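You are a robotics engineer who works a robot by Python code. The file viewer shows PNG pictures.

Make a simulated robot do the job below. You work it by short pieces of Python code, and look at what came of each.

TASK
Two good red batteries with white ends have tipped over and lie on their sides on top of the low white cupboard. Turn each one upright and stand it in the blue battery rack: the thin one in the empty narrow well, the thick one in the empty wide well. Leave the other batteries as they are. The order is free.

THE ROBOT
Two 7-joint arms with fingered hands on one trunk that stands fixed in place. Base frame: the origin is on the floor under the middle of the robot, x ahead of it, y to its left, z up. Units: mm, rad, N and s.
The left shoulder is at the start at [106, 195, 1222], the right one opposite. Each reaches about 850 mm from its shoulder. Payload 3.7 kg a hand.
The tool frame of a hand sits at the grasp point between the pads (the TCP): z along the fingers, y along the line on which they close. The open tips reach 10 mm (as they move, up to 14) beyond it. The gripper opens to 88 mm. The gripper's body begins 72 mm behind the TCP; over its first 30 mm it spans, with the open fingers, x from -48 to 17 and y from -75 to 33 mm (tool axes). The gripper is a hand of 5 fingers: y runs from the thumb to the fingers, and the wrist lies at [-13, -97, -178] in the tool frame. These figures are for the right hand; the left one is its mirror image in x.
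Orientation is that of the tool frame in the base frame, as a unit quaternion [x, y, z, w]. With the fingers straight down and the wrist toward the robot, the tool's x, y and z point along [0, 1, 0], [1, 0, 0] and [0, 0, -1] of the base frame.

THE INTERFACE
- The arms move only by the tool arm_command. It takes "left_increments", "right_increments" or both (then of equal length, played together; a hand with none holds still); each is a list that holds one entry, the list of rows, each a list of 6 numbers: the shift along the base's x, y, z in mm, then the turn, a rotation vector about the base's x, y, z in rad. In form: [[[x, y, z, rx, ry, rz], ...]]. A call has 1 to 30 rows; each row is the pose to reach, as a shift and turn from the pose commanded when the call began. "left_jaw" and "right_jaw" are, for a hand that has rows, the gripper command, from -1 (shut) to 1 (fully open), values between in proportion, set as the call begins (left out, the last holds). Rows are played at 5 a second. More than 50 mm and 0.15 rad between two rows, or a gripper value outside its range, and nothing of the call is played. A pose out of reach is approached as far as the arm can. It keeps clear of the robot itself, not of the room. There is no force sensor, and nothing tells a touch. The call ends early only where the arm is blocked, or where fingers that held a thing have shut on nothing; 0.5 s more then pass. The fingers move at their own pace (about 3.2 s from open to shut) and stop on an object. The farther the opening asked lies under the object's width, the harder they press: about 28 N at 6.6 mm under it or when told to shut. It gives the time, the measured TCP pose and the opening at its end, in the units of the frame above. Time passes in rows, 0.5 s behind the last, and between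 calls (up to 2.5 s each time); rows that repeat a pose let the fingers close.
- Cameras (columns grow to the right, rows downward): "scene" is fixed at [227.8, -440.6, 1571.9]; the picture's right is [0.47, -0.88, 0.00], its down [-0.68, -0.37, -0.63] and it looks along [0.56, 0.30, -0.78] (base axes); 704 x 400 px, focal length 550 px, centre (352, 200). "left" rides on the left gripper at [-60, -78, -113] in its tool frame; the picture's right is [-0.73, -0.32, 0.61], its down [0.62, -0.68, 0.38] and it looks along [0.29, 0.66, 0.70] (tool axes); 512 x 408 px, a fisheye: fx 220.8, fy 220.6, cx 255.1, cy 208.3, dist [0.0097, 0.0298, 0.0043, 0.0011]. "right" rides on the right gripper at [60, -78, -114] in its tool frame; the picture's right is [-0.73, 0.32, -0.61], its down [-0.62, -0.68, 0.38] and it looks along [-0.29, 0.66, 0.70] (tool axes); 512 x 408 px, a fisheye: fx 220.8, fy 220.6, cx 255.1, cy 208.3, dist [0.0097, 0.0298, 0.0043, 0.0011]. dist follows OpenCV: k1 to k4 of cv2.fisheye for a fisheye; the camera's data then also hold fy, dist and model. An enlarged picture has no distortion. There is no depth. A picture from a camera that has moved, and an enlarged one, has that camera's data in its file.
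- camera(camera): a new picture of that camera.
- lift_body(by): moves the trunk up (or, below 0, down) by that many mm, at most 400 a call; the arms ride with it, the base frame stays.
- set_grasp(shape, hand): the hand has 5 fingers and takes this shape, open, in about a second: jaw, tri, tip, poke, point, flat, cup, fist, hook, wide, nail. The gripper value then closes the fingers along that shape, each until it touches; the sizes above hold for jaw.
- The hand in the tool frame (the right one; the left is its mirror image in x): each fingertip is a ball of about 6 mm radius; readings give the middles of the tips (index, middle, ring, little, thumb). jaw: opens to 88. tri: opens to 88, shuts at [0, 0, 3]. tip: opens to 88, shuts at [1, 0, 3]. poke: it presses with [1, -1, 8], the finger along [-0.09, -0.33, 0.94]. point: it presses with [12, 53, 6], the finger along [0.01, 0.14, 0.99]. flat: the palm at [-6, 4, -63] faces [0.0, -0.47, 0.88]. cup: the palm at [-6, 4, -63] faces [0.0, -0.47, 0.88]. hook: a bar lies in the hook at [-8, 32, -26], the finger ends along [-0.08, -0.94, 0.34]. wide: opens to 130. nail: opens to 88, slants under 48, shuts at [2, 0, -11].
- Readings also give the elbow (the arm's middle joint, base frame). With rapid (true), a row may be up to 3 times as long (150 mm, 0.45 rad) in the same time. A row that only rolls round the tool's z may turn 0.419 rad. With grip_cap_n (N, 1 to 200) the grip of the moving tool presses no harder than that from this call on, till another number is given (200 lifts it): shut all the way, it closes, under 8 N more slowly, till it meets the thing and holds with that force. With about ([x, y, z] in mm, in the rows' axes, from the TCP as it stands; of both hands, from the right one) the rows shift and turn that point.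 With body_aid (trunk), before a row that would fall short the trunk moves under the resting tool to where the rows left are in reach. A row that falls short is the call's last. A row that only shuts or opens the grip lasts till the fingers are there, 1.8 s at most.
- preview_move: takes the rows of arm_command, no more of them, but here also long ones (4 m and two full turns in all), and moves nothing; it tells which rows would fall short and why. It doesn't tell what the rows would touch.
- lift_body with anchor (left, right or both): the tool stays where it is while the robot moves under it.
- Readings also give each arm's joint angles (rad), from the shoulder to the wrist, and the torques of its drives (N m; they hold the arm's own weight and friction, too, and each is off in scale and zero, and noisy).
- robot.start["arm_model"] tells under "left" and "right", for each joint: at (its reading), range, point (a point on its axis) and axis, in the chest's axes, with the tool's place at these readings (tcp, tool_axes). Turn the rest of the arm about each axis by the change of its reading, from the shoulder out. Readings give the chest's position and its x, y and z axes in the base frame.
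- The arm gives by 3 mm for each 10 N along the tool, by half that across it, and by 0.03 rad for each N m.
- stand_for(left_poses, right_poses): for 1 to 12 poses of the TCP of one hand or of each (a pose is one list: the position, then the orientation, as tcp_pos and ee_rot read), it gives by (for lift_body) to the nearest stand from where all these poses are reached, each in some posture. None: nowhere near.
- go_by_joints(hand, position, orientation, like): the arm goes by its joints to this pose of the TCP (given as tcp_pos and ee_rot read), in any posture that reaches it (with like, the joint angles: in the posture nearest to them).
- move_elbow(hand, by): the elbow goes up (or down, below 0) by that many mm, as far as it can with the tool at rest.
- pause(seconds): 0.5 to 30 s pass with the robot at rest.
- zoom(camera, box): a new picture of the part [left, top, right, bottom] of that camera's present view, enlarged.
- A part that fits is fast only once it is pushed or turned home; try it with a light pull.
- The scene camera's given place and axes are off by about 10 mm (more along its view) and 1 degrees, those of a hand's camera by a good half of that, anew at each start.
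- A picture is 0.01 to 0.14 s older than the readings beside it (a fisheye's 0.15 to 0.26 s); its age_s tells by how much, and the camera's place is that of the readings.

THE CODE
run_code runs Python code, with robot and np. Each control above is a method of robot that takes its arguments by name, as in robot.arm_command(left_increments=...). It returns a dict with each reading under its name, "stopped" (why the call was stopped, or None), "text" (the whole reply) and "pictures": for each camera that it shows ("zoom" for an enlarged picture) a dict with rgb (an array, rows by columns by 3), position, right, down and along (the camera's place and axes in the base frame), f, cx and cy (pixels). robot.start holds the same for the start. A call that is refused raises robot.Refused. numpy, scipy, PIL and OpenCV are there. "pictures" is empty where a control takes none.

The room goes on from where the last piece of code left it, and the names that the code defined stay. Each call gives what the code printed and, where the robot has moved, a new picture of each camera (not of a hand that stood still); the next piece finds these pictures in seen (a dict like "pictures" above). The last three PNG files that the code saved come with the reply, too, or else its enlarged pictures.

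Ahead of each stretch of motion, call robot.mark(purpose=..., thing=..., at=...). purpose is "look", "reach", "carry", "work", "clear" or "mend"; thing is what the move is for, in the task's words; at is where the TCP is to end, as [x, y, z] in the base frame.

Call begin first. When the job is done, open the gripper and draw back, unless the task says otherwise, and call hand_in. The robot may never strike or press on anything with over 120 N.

Request:
begin()

```text
The code runs in /workdir/runs/start0.
t: 0.0
left_tcp_pos: [595.3, -55.3, 1031.7]
left_ee_rot: [0.707, 0.708, 0.0, -0.001]
left_finger_gap: 87.5
left_shape: jaw
left_fingertips: [[-5.3, 49.8, 1.9], [8.9, 50.1, 3.3], [23.5, 50.3, -0.2], [35.9, 47.8, -16.1], [-0.3, -49.8, 1.2]]
left_joint angles: [1.461, 0.243, -1.258, 1.742, 0.672, -1.7, 1.285]
left_joint torques: [18.57, -2.27, 7.67, 2.17, -0.47, 0.25, 0.18]
left_elbow: [423.9, 249.6, 1137.8]
right_tcp_pos: [398.9, -436.8, 1057.7]
right_ee_rot: [0.707, 0.707, 0.0, 0.0]
right_finger_gap: 87.3
right_shape: jaw
right_fingertips: [[4.9, 49.2, 2.4], [-8.0, 50.2, 2.9], [-23.4, 49.8, 0.6], [-35.6, 48.3, -15.7], [0.3, -50.2, 1.1]]
right_joint angles: [0.199, 2.538, -0.801, 2.283, 1.417, 0.11, 0.768]
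right_joint torques: [5.45, 15.01, 2.72, -2.81, 0.04, 0.28, -0.04]
right_elbow: [123.6, -401.1, 1486.5]
trunk travel left (down, up): [-241.0, 174.0]
chest position: [87.1, 0.4, 1226.3]
chest axes: [[0.9822, 0.0, -0.1877], [0.0, 1.0, 0.0], [0.1877, 0.0, 0.9822]]
at 0 s; pictures: scene, right, left
```

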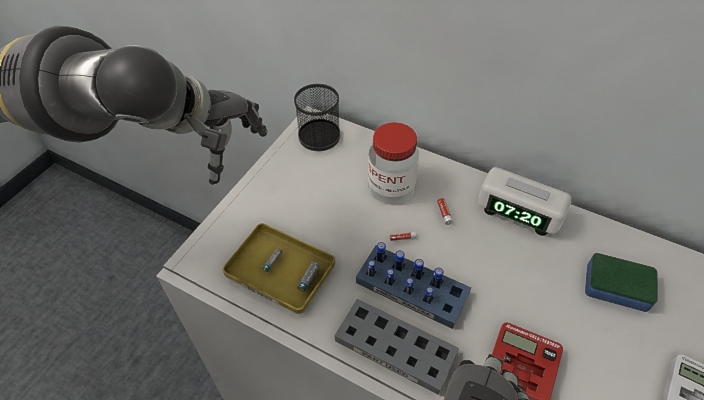

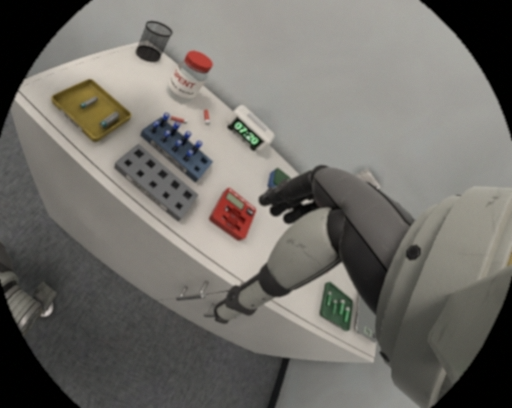

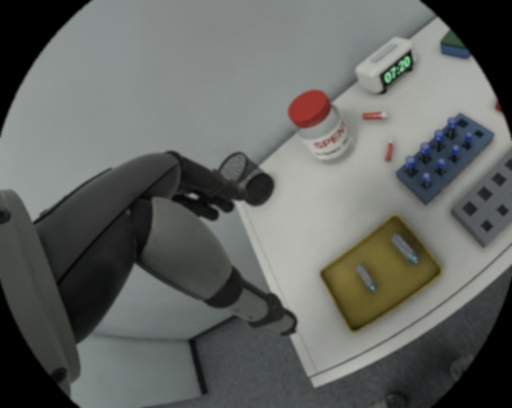

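```python
from PIL import Image
import json
S=robot.start
print(S.keys())
for k,p in S['pictures'].items():
    print(k,{a:b for a,b in p.items() if a!='rgb'})
print(S['arm_model'])
z1=robot.zoom(camera='scene',box=[345,185,485,335])
z2=robot.zoom(camera='scene',box=[380,190,470,250])
z3=robot.zoom(camera='left',box=[350,90,510,220])
for z in (z1,z2,z3):
    p=z['pictures']['zoom'];print(p['rgb'].shape,{a:b for a,b in p.items() if a!='rgb'})
```

```text
dict_keys(['stopped', 'text', 't', 'left_tcp_pos', 'left_ee_rot', 'left_finger_gap', 'left_shape', 'left_fingertips', 'left_joint angles', 'left_joint torques', 'left_elbow', 'right_tcp_pos', 'right_ee_rot', 'right_finger_gap', 'right_shape', 'right_fingertips', 'right_joint angles', 'right_joint torques', 'right_elbow', 'trunk travel left (down, up)', 'chest position', 'chest axes', 'pictures', 'arm_model'])
scene {'position': array([ 227.8, -440.6, 1571.9]), 'right': array([ 0.4714, -0.8819,  0.    ]), 'down': array([-0.6848, -0.3661, -0.6301]), 'along': array([ 0.5557,  0.297 , -0.7765]), 'f': 549.5, 'cx': 352.0, 'cy': 200.0, 'age_s': 0.088}
right {'position': array([ 321.4, -376.4, 1171.9]), 'right': array([ 0.3239, -0.7264,  0.6061]), 'down': array([-0.6817, -0.6234, -0.3829]), 'along': array([ 0.656 , -0.2891, -0.6972]), 'f': 220.8, 'cx': 255.1, 'cy': 208.3, 'fy': 220.6, 'dist': array([0.0097, 0.0298, 0.0043, 0.0011]), 'model': 'fisheye', 'age_s': 0.217}
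left {'position': array([ 517.6, -114.6, 1144.3]), 'right': array([-0.3214, -0.7263, -0.6077]), 'down': array([-0.6828,  0.6224, -0.3828]), 'along': array([ 0.6562,  0.2919, -0.6958]), 'f': 220.8, 'cx': 255.1, 'cy': 208.3, 'fy': 220.6, 'dist': array([0.0097, 0.0298, 0.0043, 0.0011]), 'model': 'fisheye', 'age_s': 0.173}
{'left': {'at': [1.46136, 0.24295, -1.25856, 1.74097, 0.67265, -1.69995, 1.28386], 'range': [[-1.15192, 2.96706], [-0.40143, 2.56563], [-2.56563, 2.56563], [0.03491, 2.51327], [-2.86234, 2.86234], [-2.00713, 2.00713], [-3.00197, 3.00197]], 'point': [[20.0, 125.0, 0.0], [20.0, 195.0, 0.0], [116.3, 219.0, -10.6], [348.9, 247.3, -26.9], [388.0, 156.3, 0.3], [407.6, -42.4, 61.8], [448.4, -42.4, 24.9]], 'axis': [[0.0, -1.0, 0.0], [0.1093, 0.0, 0.994], [-0.9648, -0.2406, 0.1061], [-0.0305, -0.2982, -0.954], [-0.094, 0.9511, -0.2943], [-0.6439, -0.2835, -0.7106], [-0.7409, -0.0008, 0.6716]], 'slides': [False, False, False, False, False, False, False], 'tcp': [536.2, -54.9, -94.7], 'tool_axes': [[-0.001, 1.0, 0.0001], [0.9823, 0.001, 0.1875], [0.1875, 0.0002, -0.9823]]}, 'right': {'at': [0.19897, 2.53719, -0.8018, 2.28341, 1.41651, 0.11013, 0.76794], 'range': [[-1.15192, 2.96706], [-0.40143, 2.56563], [-2.56563, 2.56563], [0.03491, 2.51327], [-2.86234, 2.86234], [-2.00713, 2.00713], [-3.00197, 3.00197]], 'point': [[20.0, -125.0, 0.0], [20.0, -195.0, 0.0], [3.8, -251.7, 80.5], [-11.3, -401.8, 260.6], [67.1, -433.8, 202.3], [209.9, -449.7, 50.6], [250.6, -449.7, 13.7]], 'axis': [[0.0, -1.0, 0.0], [-0.9803, 0.0, -0.1977], [-0.1627, -0.5682, 0.8066], [0.6263, 0.5722, 0.5294], [0.6833, -0.0759, -0.7262], [0.4671, -0.719, 0.5147], [0.7408, 0.0004, -0.6717]], 'slides': [False, False, False, False, False, False, False], 'tcp': [338.4, -437.0, -105.9], 'tool_axes': [[-0.0006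, 1.0, -0.0001], [0.9823, 0.0006, 0.1874], [0.1874, 0.0001, -0.9823]]}}
(400, 704, 3) {'position': array([ 227.8, -440.6, 1571.9]), 'right': array([ 0.4714, -0.8819,  0.    ]), 'down': array([-0.6848, -0.3661, -0.6301]), 'along': array([ 0.5557,  0.297 , -0.7765]), 'f': 1465.3, 'cx': 184.0, 'cy': 40.0, 'age_s': 0.088}
(400, 704, 3) {'position': array([ 227.8, -440.6, 1571.9]), 'right': array([ 0.4714, -0.8819,  0.    ]), 'down': array([-0.6848, -0.3661, -0.6301]), 'along': array([ 0.5557,  0.297 , -0.7765]), 'f': 3663.3, 'cx': -134.7, 'cy': 66.7, 'age_s': 0.088}
(512, 512, 3) {'position': array([ 517.6, -114.6, 1144.3]), 'right': array([-0.3214, -0.7263, -0.6077]), 'down': array([-0.6828,  0.6224, -0.3828]), 'along': array([ 0.6562,  0.2919, -0.6958]), 'f': 229.4, 'cx': 19.9, 'cy': 491.8, 'age_s': 0.173}
at 0 s; pictures: 002_zoom.png, 003_zoom.png, 004_zoom.png
```

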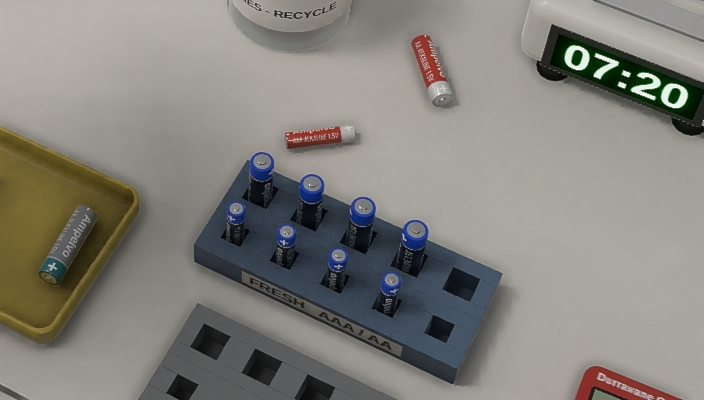

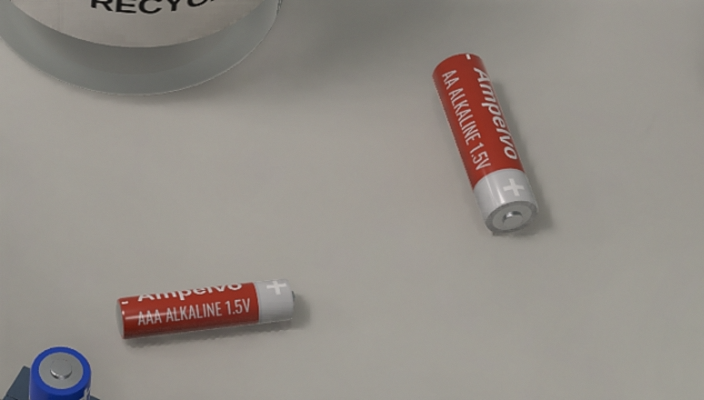

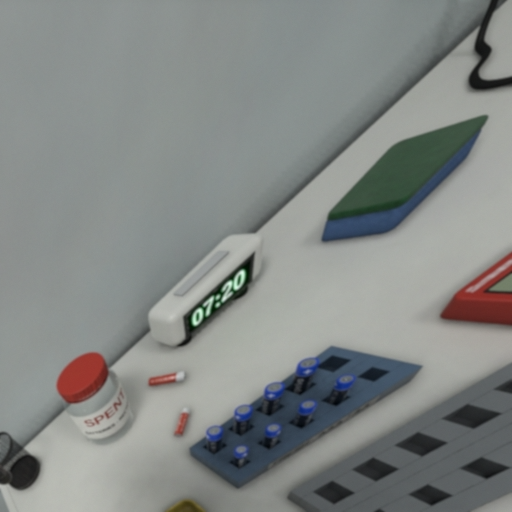

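```python
import cv2
from scipy.spatial.transform import Rotation as Rot
def ray(p,u,v):
    if p.get('model')=='fisheye':
        K=np.array([[p['f'],0,p['cx']],[0,p['fy'],p['cy']],[0,0,1]])
        x,y=cv2.fisheye.undistortPoints(np.array([[[u,v]]],float),K,np.array(p['dist'],float))[0,0]
    else:
        x=(u-p['cx'])/p['f'];y=(v-p['cy'])/p['f']
    d=x*np.array(p['right'])+y*np.array(p['down'])+np.array(p['along'])
    return np.array(p['position'],float),d/np.linalg.norm(d)
def proj(p,X):
    d=np.atleast_2d(X)-p['position']
    c=np.stack([d@p['right'],d@p['down'],d@p['along']],1)
    if p.get('model')=='fisheye':
        r=np.hypot(c[:,0],c[:,1]);th=np.arctan2(r,c[:,2]);k=p['dist']
        td=th*(1+k[0]*th**2+k[1]*th**4+k[2]*th**6+k[3]*th**8)
        return np.stack([p['cx']+p['f']*td*c[:,0]/r,p['cy']+p['fy']*td*c[:,1]/r],1)
    return np.stack([p['cx']+p['f']*c[:,0]/c[:,2],p['cy']+p['f']*c[:,1]/c[:,2]],1)
def tri(rays):
    A=np.zeros((3,3));b=np.zeros(3)
    for o,d in rays:
        M=np.eye(3)-np.outer(d,d);A+=M;b+=M@o
    X=np.linalg.solve(A,b)
    return X,[round(float(np.linalg.norm(np.cross(X-o,d))),1) for o,d in rays]
def onz(p,u,v,z):
    o,d=ray(p,u,v);return o+d*(z-o[2])/d[2]
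def up(p,box,s,name):
    im=Image.fromarray(p['rgb']).crop(box);im=im.resize((im.width*s,im.height*s),Image.BICUBIC);im.save(name)
np.set_printoptions(precision=3,suppress=True,linewidth=150)
P0=S['pictures']
up(P0['left'],(350,90,512,250),6,'a.png')
up(P0['right'],(110,90,260,240),6,'b.png')
z4=robot.zoom(camera='scene',box=[350,235,480,330])
Image.fromarray(z4['pictures']['zoom']['rgb']).resize((1408,800),Image.BICUBIC).save('c.png')
print({a:b for a,b in z4['pictures']['zoom'].items() if a!='rgb'})
```

```text
{'position': array([ 227.8, -440.6, 1571.9]), 'right': array([ 0.471, -0.882,  0.   ]), 'down': array([-0.685, -0.366, -0.63 ]), 'along': array([ 0.556,  0.297, -0.776]), 'f': 2313.7, 'cx': 86.7, 'cy': -147.4, 'age_s': 0.088}
at 0 s; pictures: a.png, b.png, c.png
```

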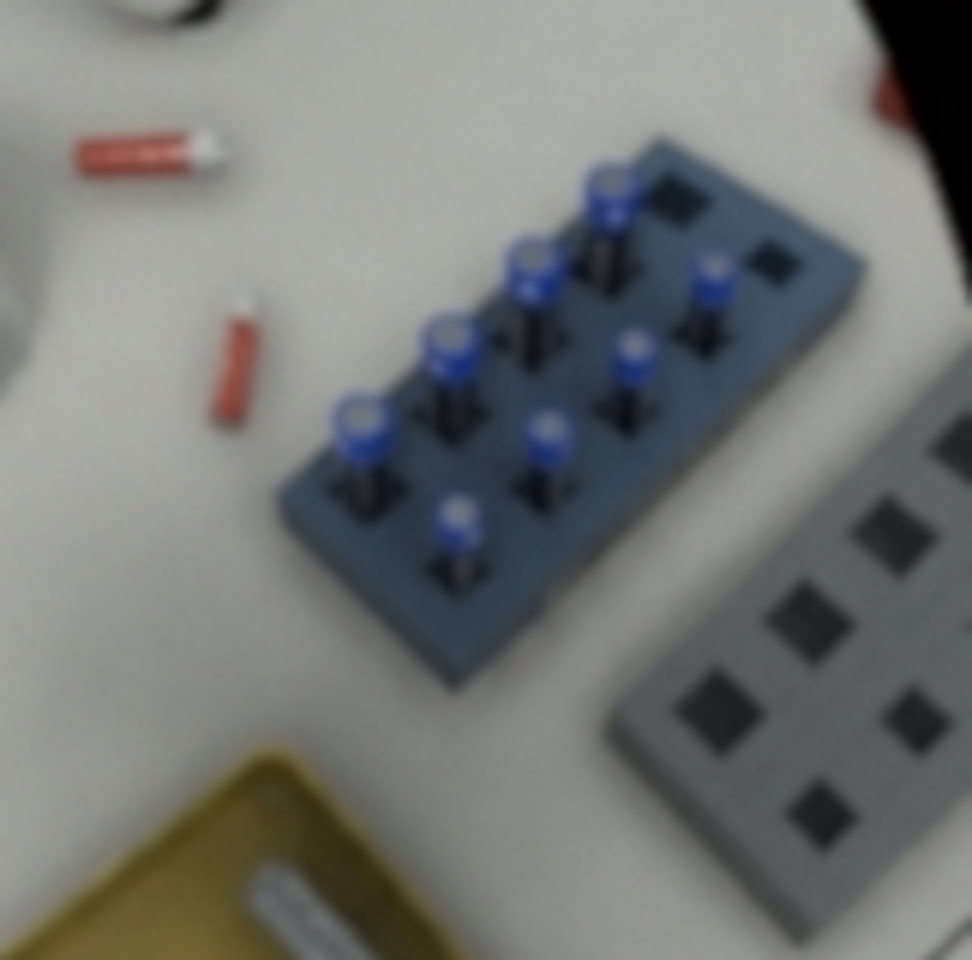

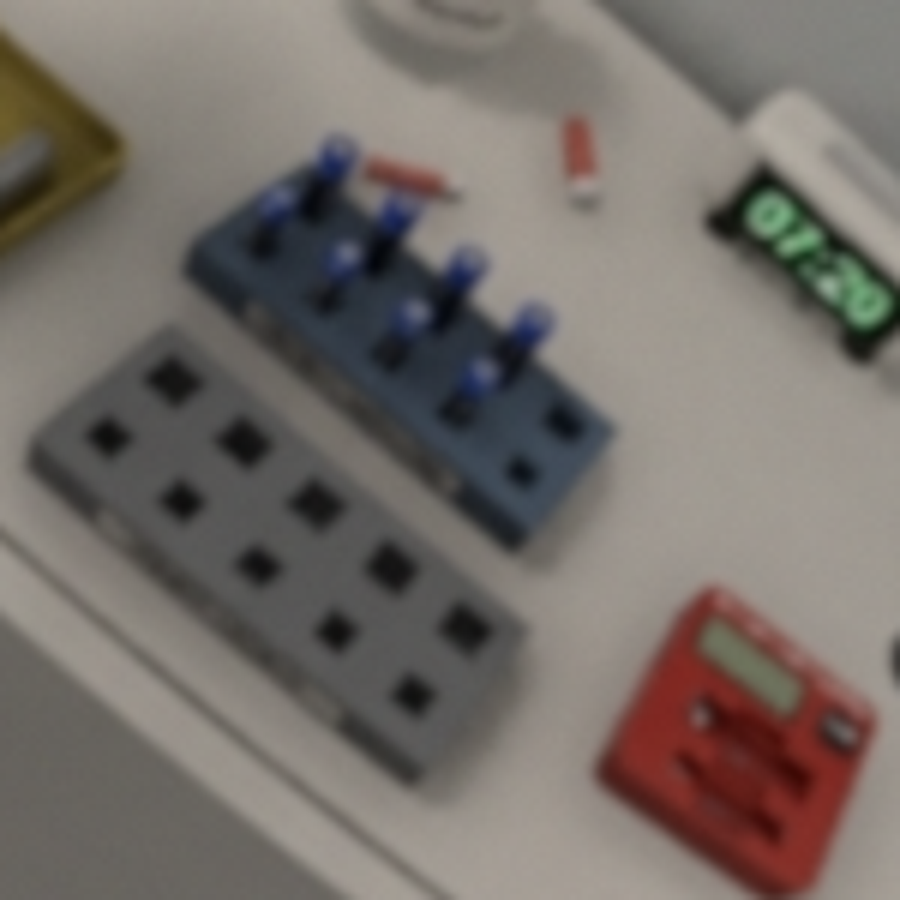

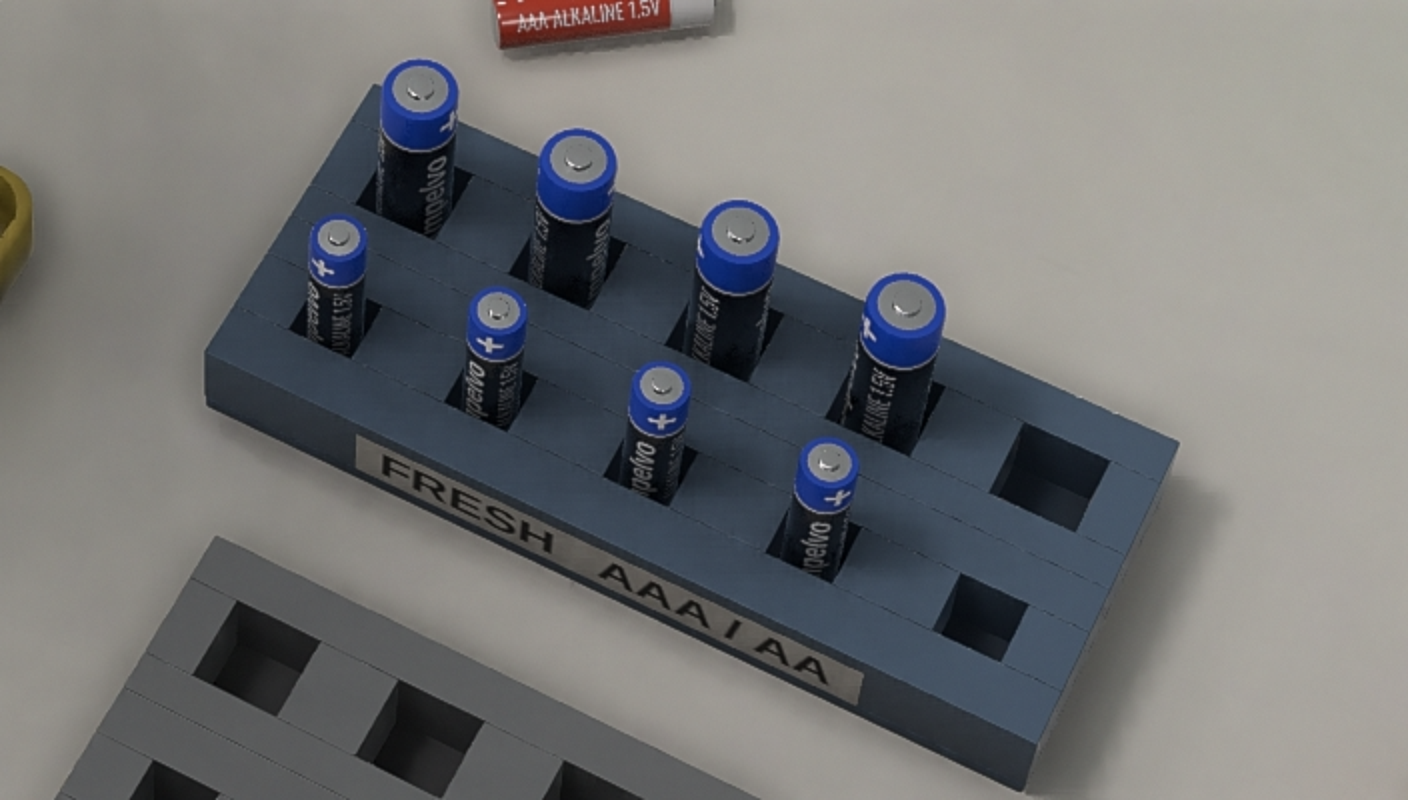

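```python
Z4=z4['pictures']['zoom'];Z2=z2['pictures']['zoom']
F={ # scene zoom (c.png), left (a.png), right (b.png)
'wide':((1050,476),(677,201),(565,421)),
'narrow':((981,617),(773,263),(521,471)),
'A1':((420,86),(363,413),(338,148)),
'A2':((578,156),(453,334),(400,205)),
'A3':((740,228),(535,256),(467,260)),
'A4':((906,302),(614,182),(535,316)),
'a1':((338,233),(458,510),(282,199)),
'a2':((498,307),(549,425),(346,255)),
'a3':((661,383),(636,343),(414,312)),
'a4':((828,459),(716,265),(483,371)),
'cBR':((1179,443),(660,136),(617,428)),
'cFR':((1036,741),(868,262),(522,533)),
'cFL':((205,351),(455,686),(190,250)),
'g1':((257,658),(720,712),(174,380)),
'g2':((421,737),(810,622),(244,441)),
}
obs={}
for k,(s,l,r) in F.items():
    obs[k]=[(Z4,s[0]/2,s[1]/2),(P0['left'],l[0]/6+350-.5,l[1]/6+90-.5),(P0['right'],r[0]/6+110-.5,r[1]/6+90-.5)]
    rs=[ray(*o) for o in obs[k]]
    print(k,*tri(rs),tri(rs[1:]))
B={'AAm':((456,66),(76,158),(576,118)),'AAp':((511,215),(222,151),(586,199)),'AAAm':((120,318),(228,425),(366,170)),'AAAp':((293,299),(247,292),(460,191))}
for k,(s,l,r) in B.items():
    obs[k]=[(Z2,s[0],s[1]),(P0['left'],l[0]/6+350-.5,l[1]/6+90-.5),(P0['right'],r[0]/6+110-.5,r[1]/6+90-.5)]
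    rs=[ray(*o) for o in obs[k]]
    print(k,*tri(rs),tri(rs[1:]))
```

```text
wide [ 670.633 -373.415  819.69 ] [12.3, 4.1, 11.6] (array([ 659.629, -364.945,  827.826]), [3.5, 3.5])
narrow [ 638.066 -373.16   819.713] [12.1, 3.8, 11.1] (array([ 628.702, -365.259,  826.916]), [3.5, 3.5])
A1 [ 672.4   -244.172  850.493] [12.0, 3.3, 10.9] (array([ 662.762, -240.687,  854.892]), [4.3, 4.3])
A2 [ 671.417 -276.526  850.817] [12.6, 3.5, 11.8] (array([ 661.14 , -272.075,  855.667]), [4.8, 4.8])
A3 [ 671.234 -308.791  851.493] [12.5, 3.6, 12.1] (array([ 660.664, -303.184,  857.039]), [4.8, 4.8])
A4 [ 670.761 -341.06   852.314] [12.6, 3.8, 12.2] (array([ 659.773, -334.137,  858.598]), [4.6, 4.6])
a1 [ 640.168 -244.479  844.52 ] [11.3, 3.7, 8.7] (array([ 632.561, -241.623,  847.225]), [2.8, 2.8])
a2 [ 639.26  -276.621  845.563] [11.6, 3.4, 9.8] (array([ 631.095, -272.656,  849.258]), [3.5, 3.5])
a3 [ 638.312 -308.827  846.848] [11.8, 3.4, 10.3] (array([ 629.743, -303.726,  851.42 ]), [3.7, 3.7])
a4 [ 637.968 -340.849  847.284] [12.0, 3.6, 10.9] (array([ 628.904, -334.566,  852.638]), [3.8, 3.8])
cBR [ 689.106 -391.175  817.74 ] [13.0, 4.2, 13.2] (array([ 676.381, -381.266,  827.137]), [4.5, 4.5])
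cFR [ 618.896 -389.451  819.903] [13.7, 3.6, 13.5] (array([ 609.066, -380.033,  827.948]), [5.1, 5.1])
cFL [ 621.664 -225.274  812.312] [13.1, 7.0, 6.5] (array([ 614.175, -222.528,  813.855]), [0.1, 0.1])
g1 [ 568.239 -264.307  822.392] [11.1, 4.7, 6.8] (array([ 562.688, -260.566,  824.627]), [0.9, 0.9])
g2 [ 568.145 -296.276  822.728] [11.4, 4.4, 7.8] (array([ 562.221, -291.677,  825.99 ]), [1.5, 1.5])
AAm [ 845.128 -278.499  800.81 ] [12.1, 3.5, 13.8] (array([ 824.671, -271.84 ,  813.723]), [4.9, 4.9])
AAp [ 804.046 -311.505  801.134] [11.9, 3.9, 13.2] (array([ 786.646, -304.463,  812.118]), [5.1, 5.1])
AAAm [ 727.352 -236.973  797.92 ] [11.5, 3.8, 10.0] (array([ 716.068, -233.759,  804.327]), [3.4, 3.4])
AAAp [ 752.848 -272.662  801.723] [11.3, 3.0, 13.0] (array([ 739.628, -267.471,  810.597]), [5.9, 5.9])
at 0 s; pictures: none, as the robot has not moved
```

```python
def zoom(cam,box,name=None,s=1):
    z=robot.zoom(camera=cam,box=list(box));p=z['pictures']['zoom']
    if name:
        im=Image.fromarray(p['rgb']);im.resize((im.width*s,im.height*s),Image.BICUBIC).save(name)
    return p
def tips(r,h):
    R=Rot.from_quat(r[h+'_ee_rot']).as_matrix()
    return np.array(r[h+'_fingertips'])@R.T+np.array(r[h+'_tcp_pos'])
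def overlay(p,pts,name,s=2,gain=1.0,rad=None):
    im=np.clip(255*(p['rgb']/255.)**(1/gain),0,255).astype(np.uint8)
    im=cv2.resize(im,None,fx=s,fy=s,interpolation=cv2.INTER_CUBIC)
    for X in np.atleast_2d(pts):
        u=proj(p,X)[0]*s
        if np.abs(u).max()>1e5: continue
        cv2.drawMarker(im,(int(u[0]),int(u[1])),(0,255,0),cv2.MARKER_CROSS,8,1)
        if rad: cv2.circle(im,(int(u[0]),int(u[1])),int(s*p['f']*rad/((X-p['position'])@p['along'])),(0,255,0),1)
    Image.fromarray(im).save(name)
Z5=zoom('scene',[170,80,290,195])
overlay(Z5,tips(S,'left'),'a.png',gain=1.5,rad=6)
Z6=zoom('right',[190,150,370,330])
overlay(Z6,tips(S,'right'),'b.png',gain=1.5,rad=6)
Z7=zoom('left',[140,160,320,340])
overlay(Z7,tips(S,'left'),'c.png',gain=1.5,rad=6)
```

```text
at 0 s; pictures: a.png, b.png, c.png
```

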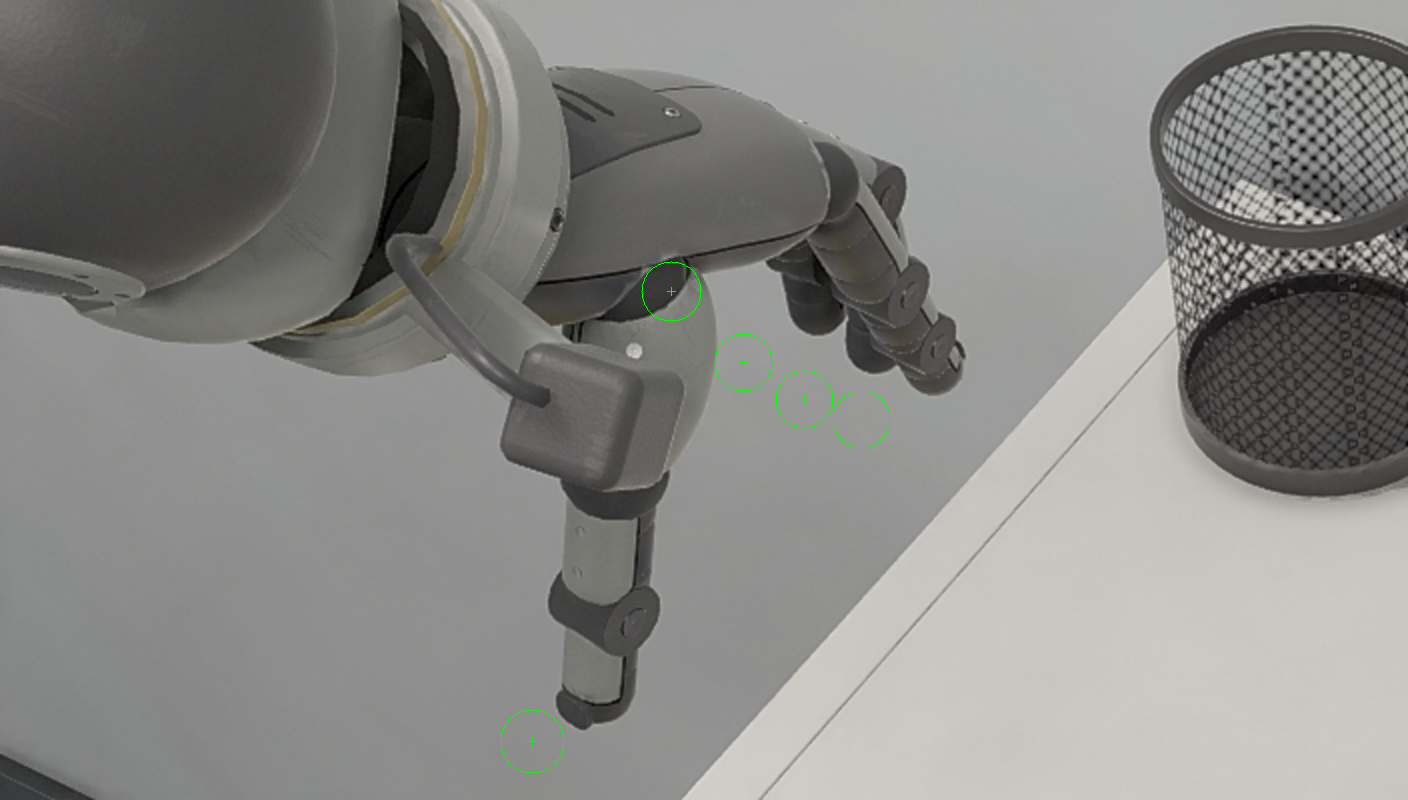

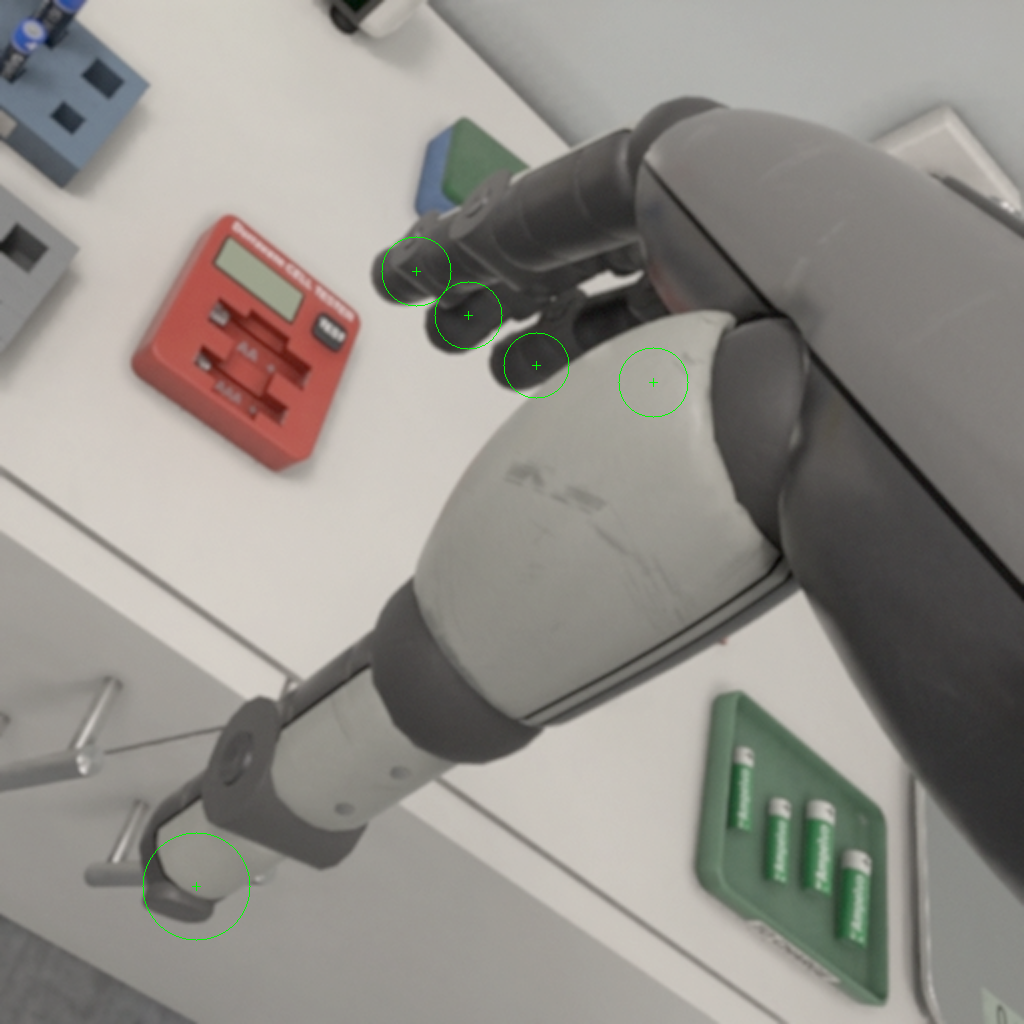

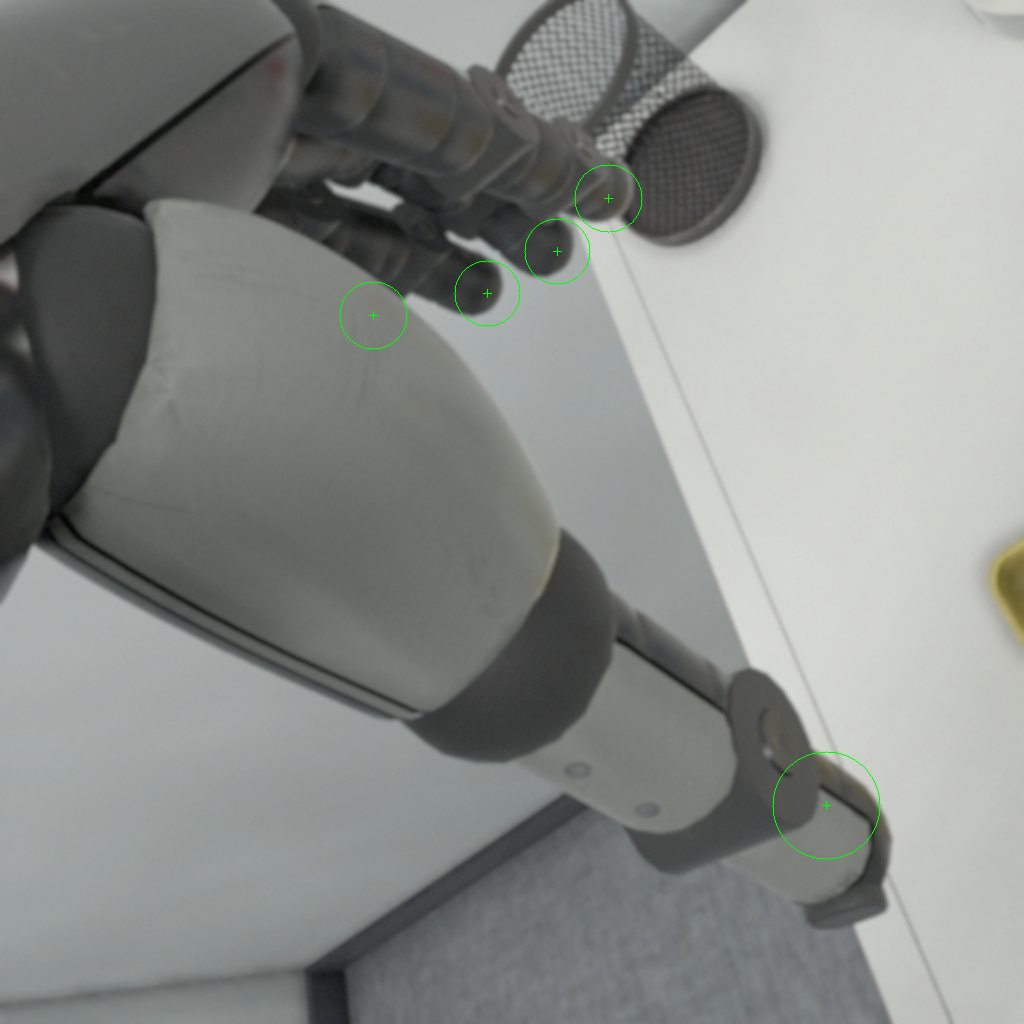

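```python
Z8=zoom('right',[135,105,220,190],'a.png',2)
Z9=zoom('left',[395,110,495,210],'b.png',2)
Z10=zoom('left',[352,105,412,165],'c.png',2)
for p in (Z8,Z9,Z10):print(p['rgb'].shape,p['f'],p['cx'],p['cy'])
```

```text
(512, 512, 3) 1047.9 680.3 592.7
(512, 512, 3) 465.5 -338.2 427.3
(512, 512, 3) 1155.0 -547.3 727.0
at 0 s; pictures: a.png, b.png, c.png
```

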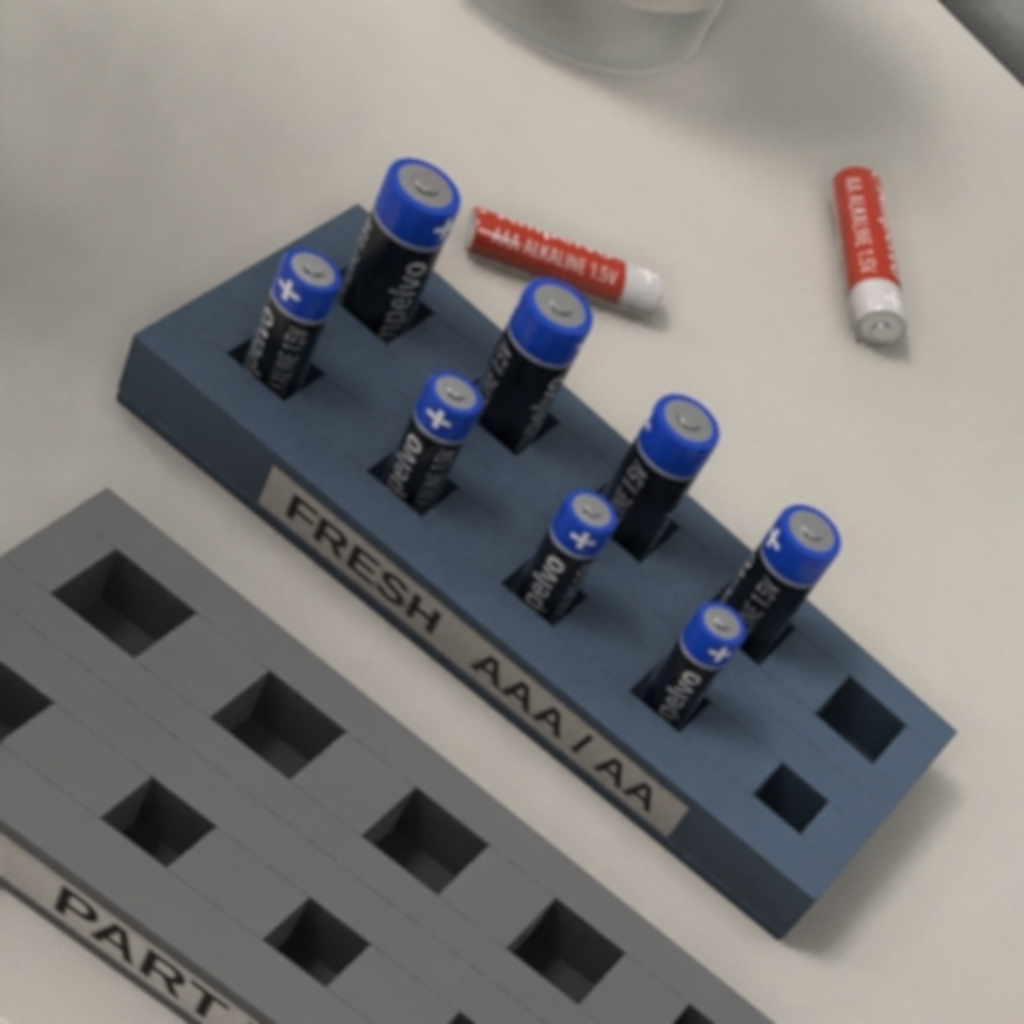

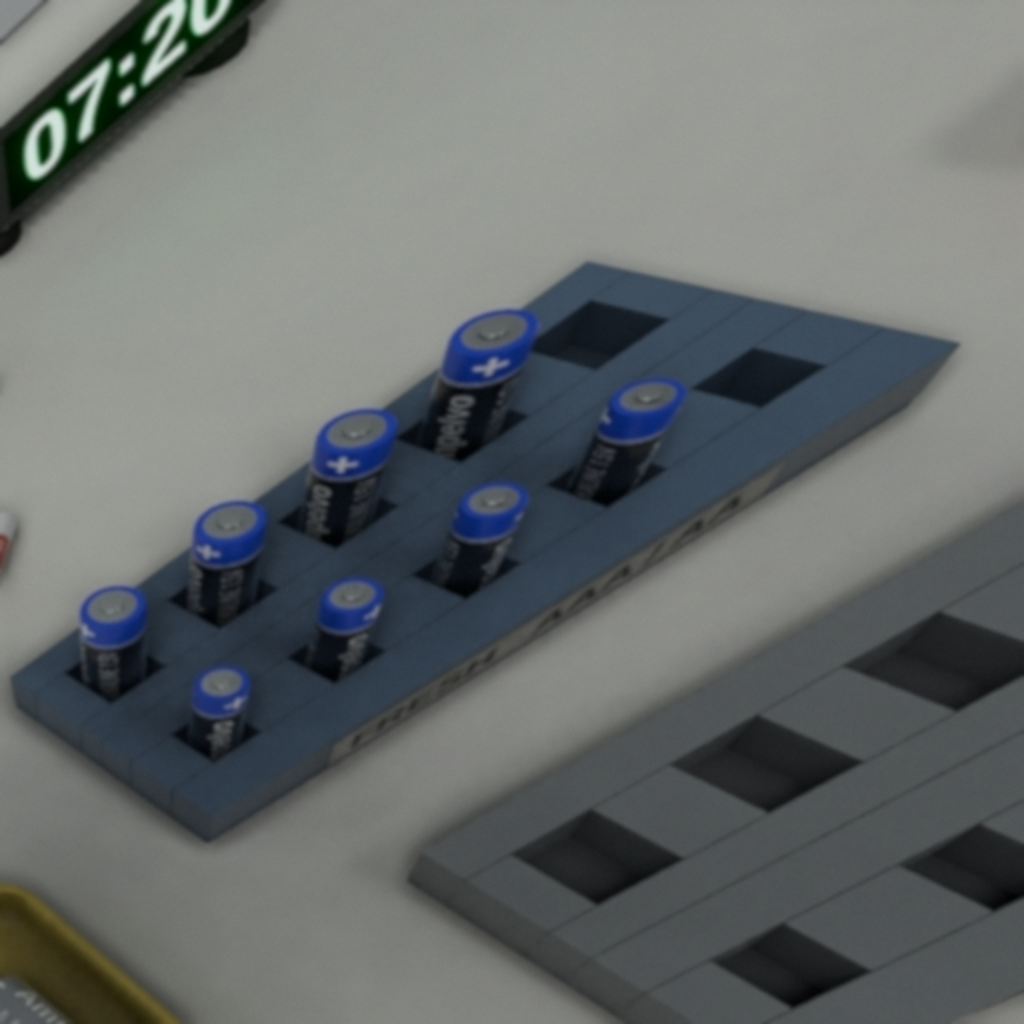

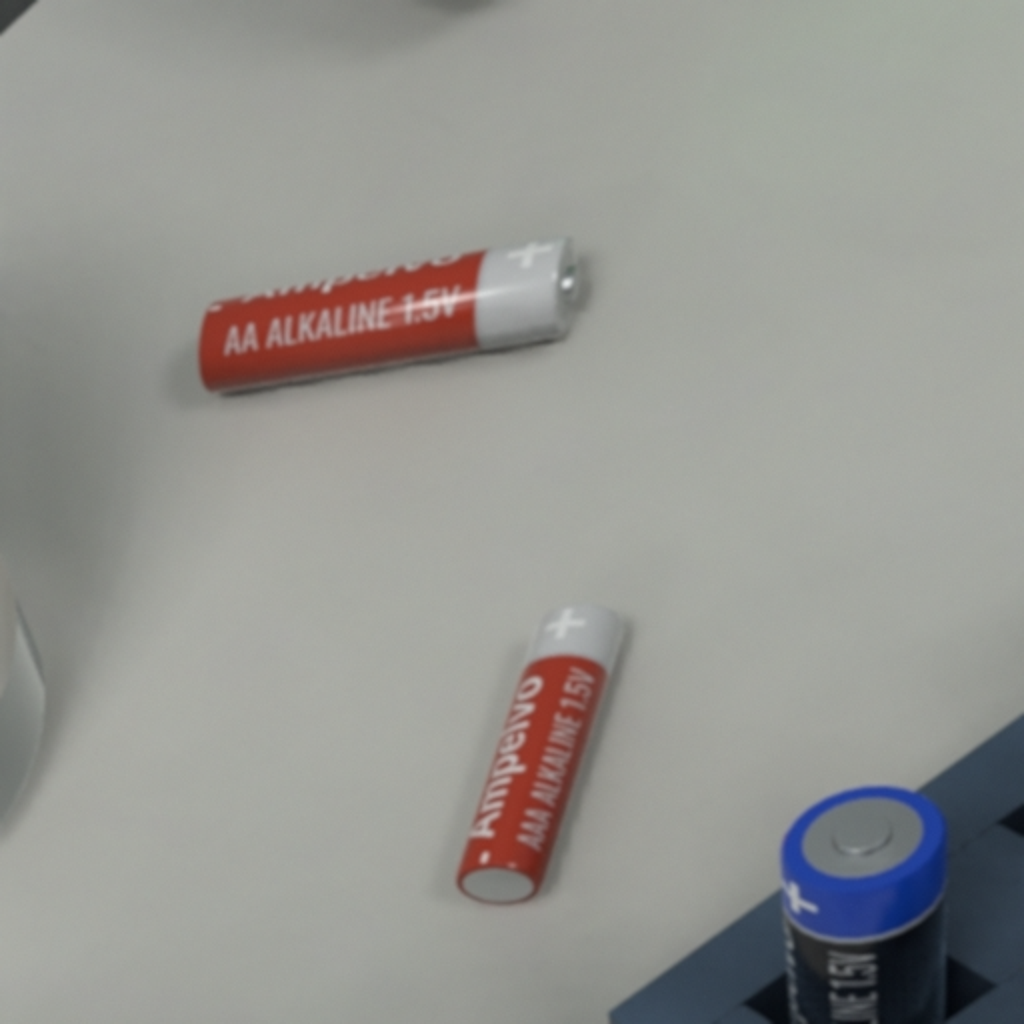

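```python
Z11=zoom('scene',[440,240,704,400],'d.png',2)
Z12=zoom('scene',[140,200,360,325],'e.png',2)
Z13=zoom('left',[290,240,445,395],'f.png',2)
```

```text
at 0 s; pictures: d.png, e.png, f.png
```

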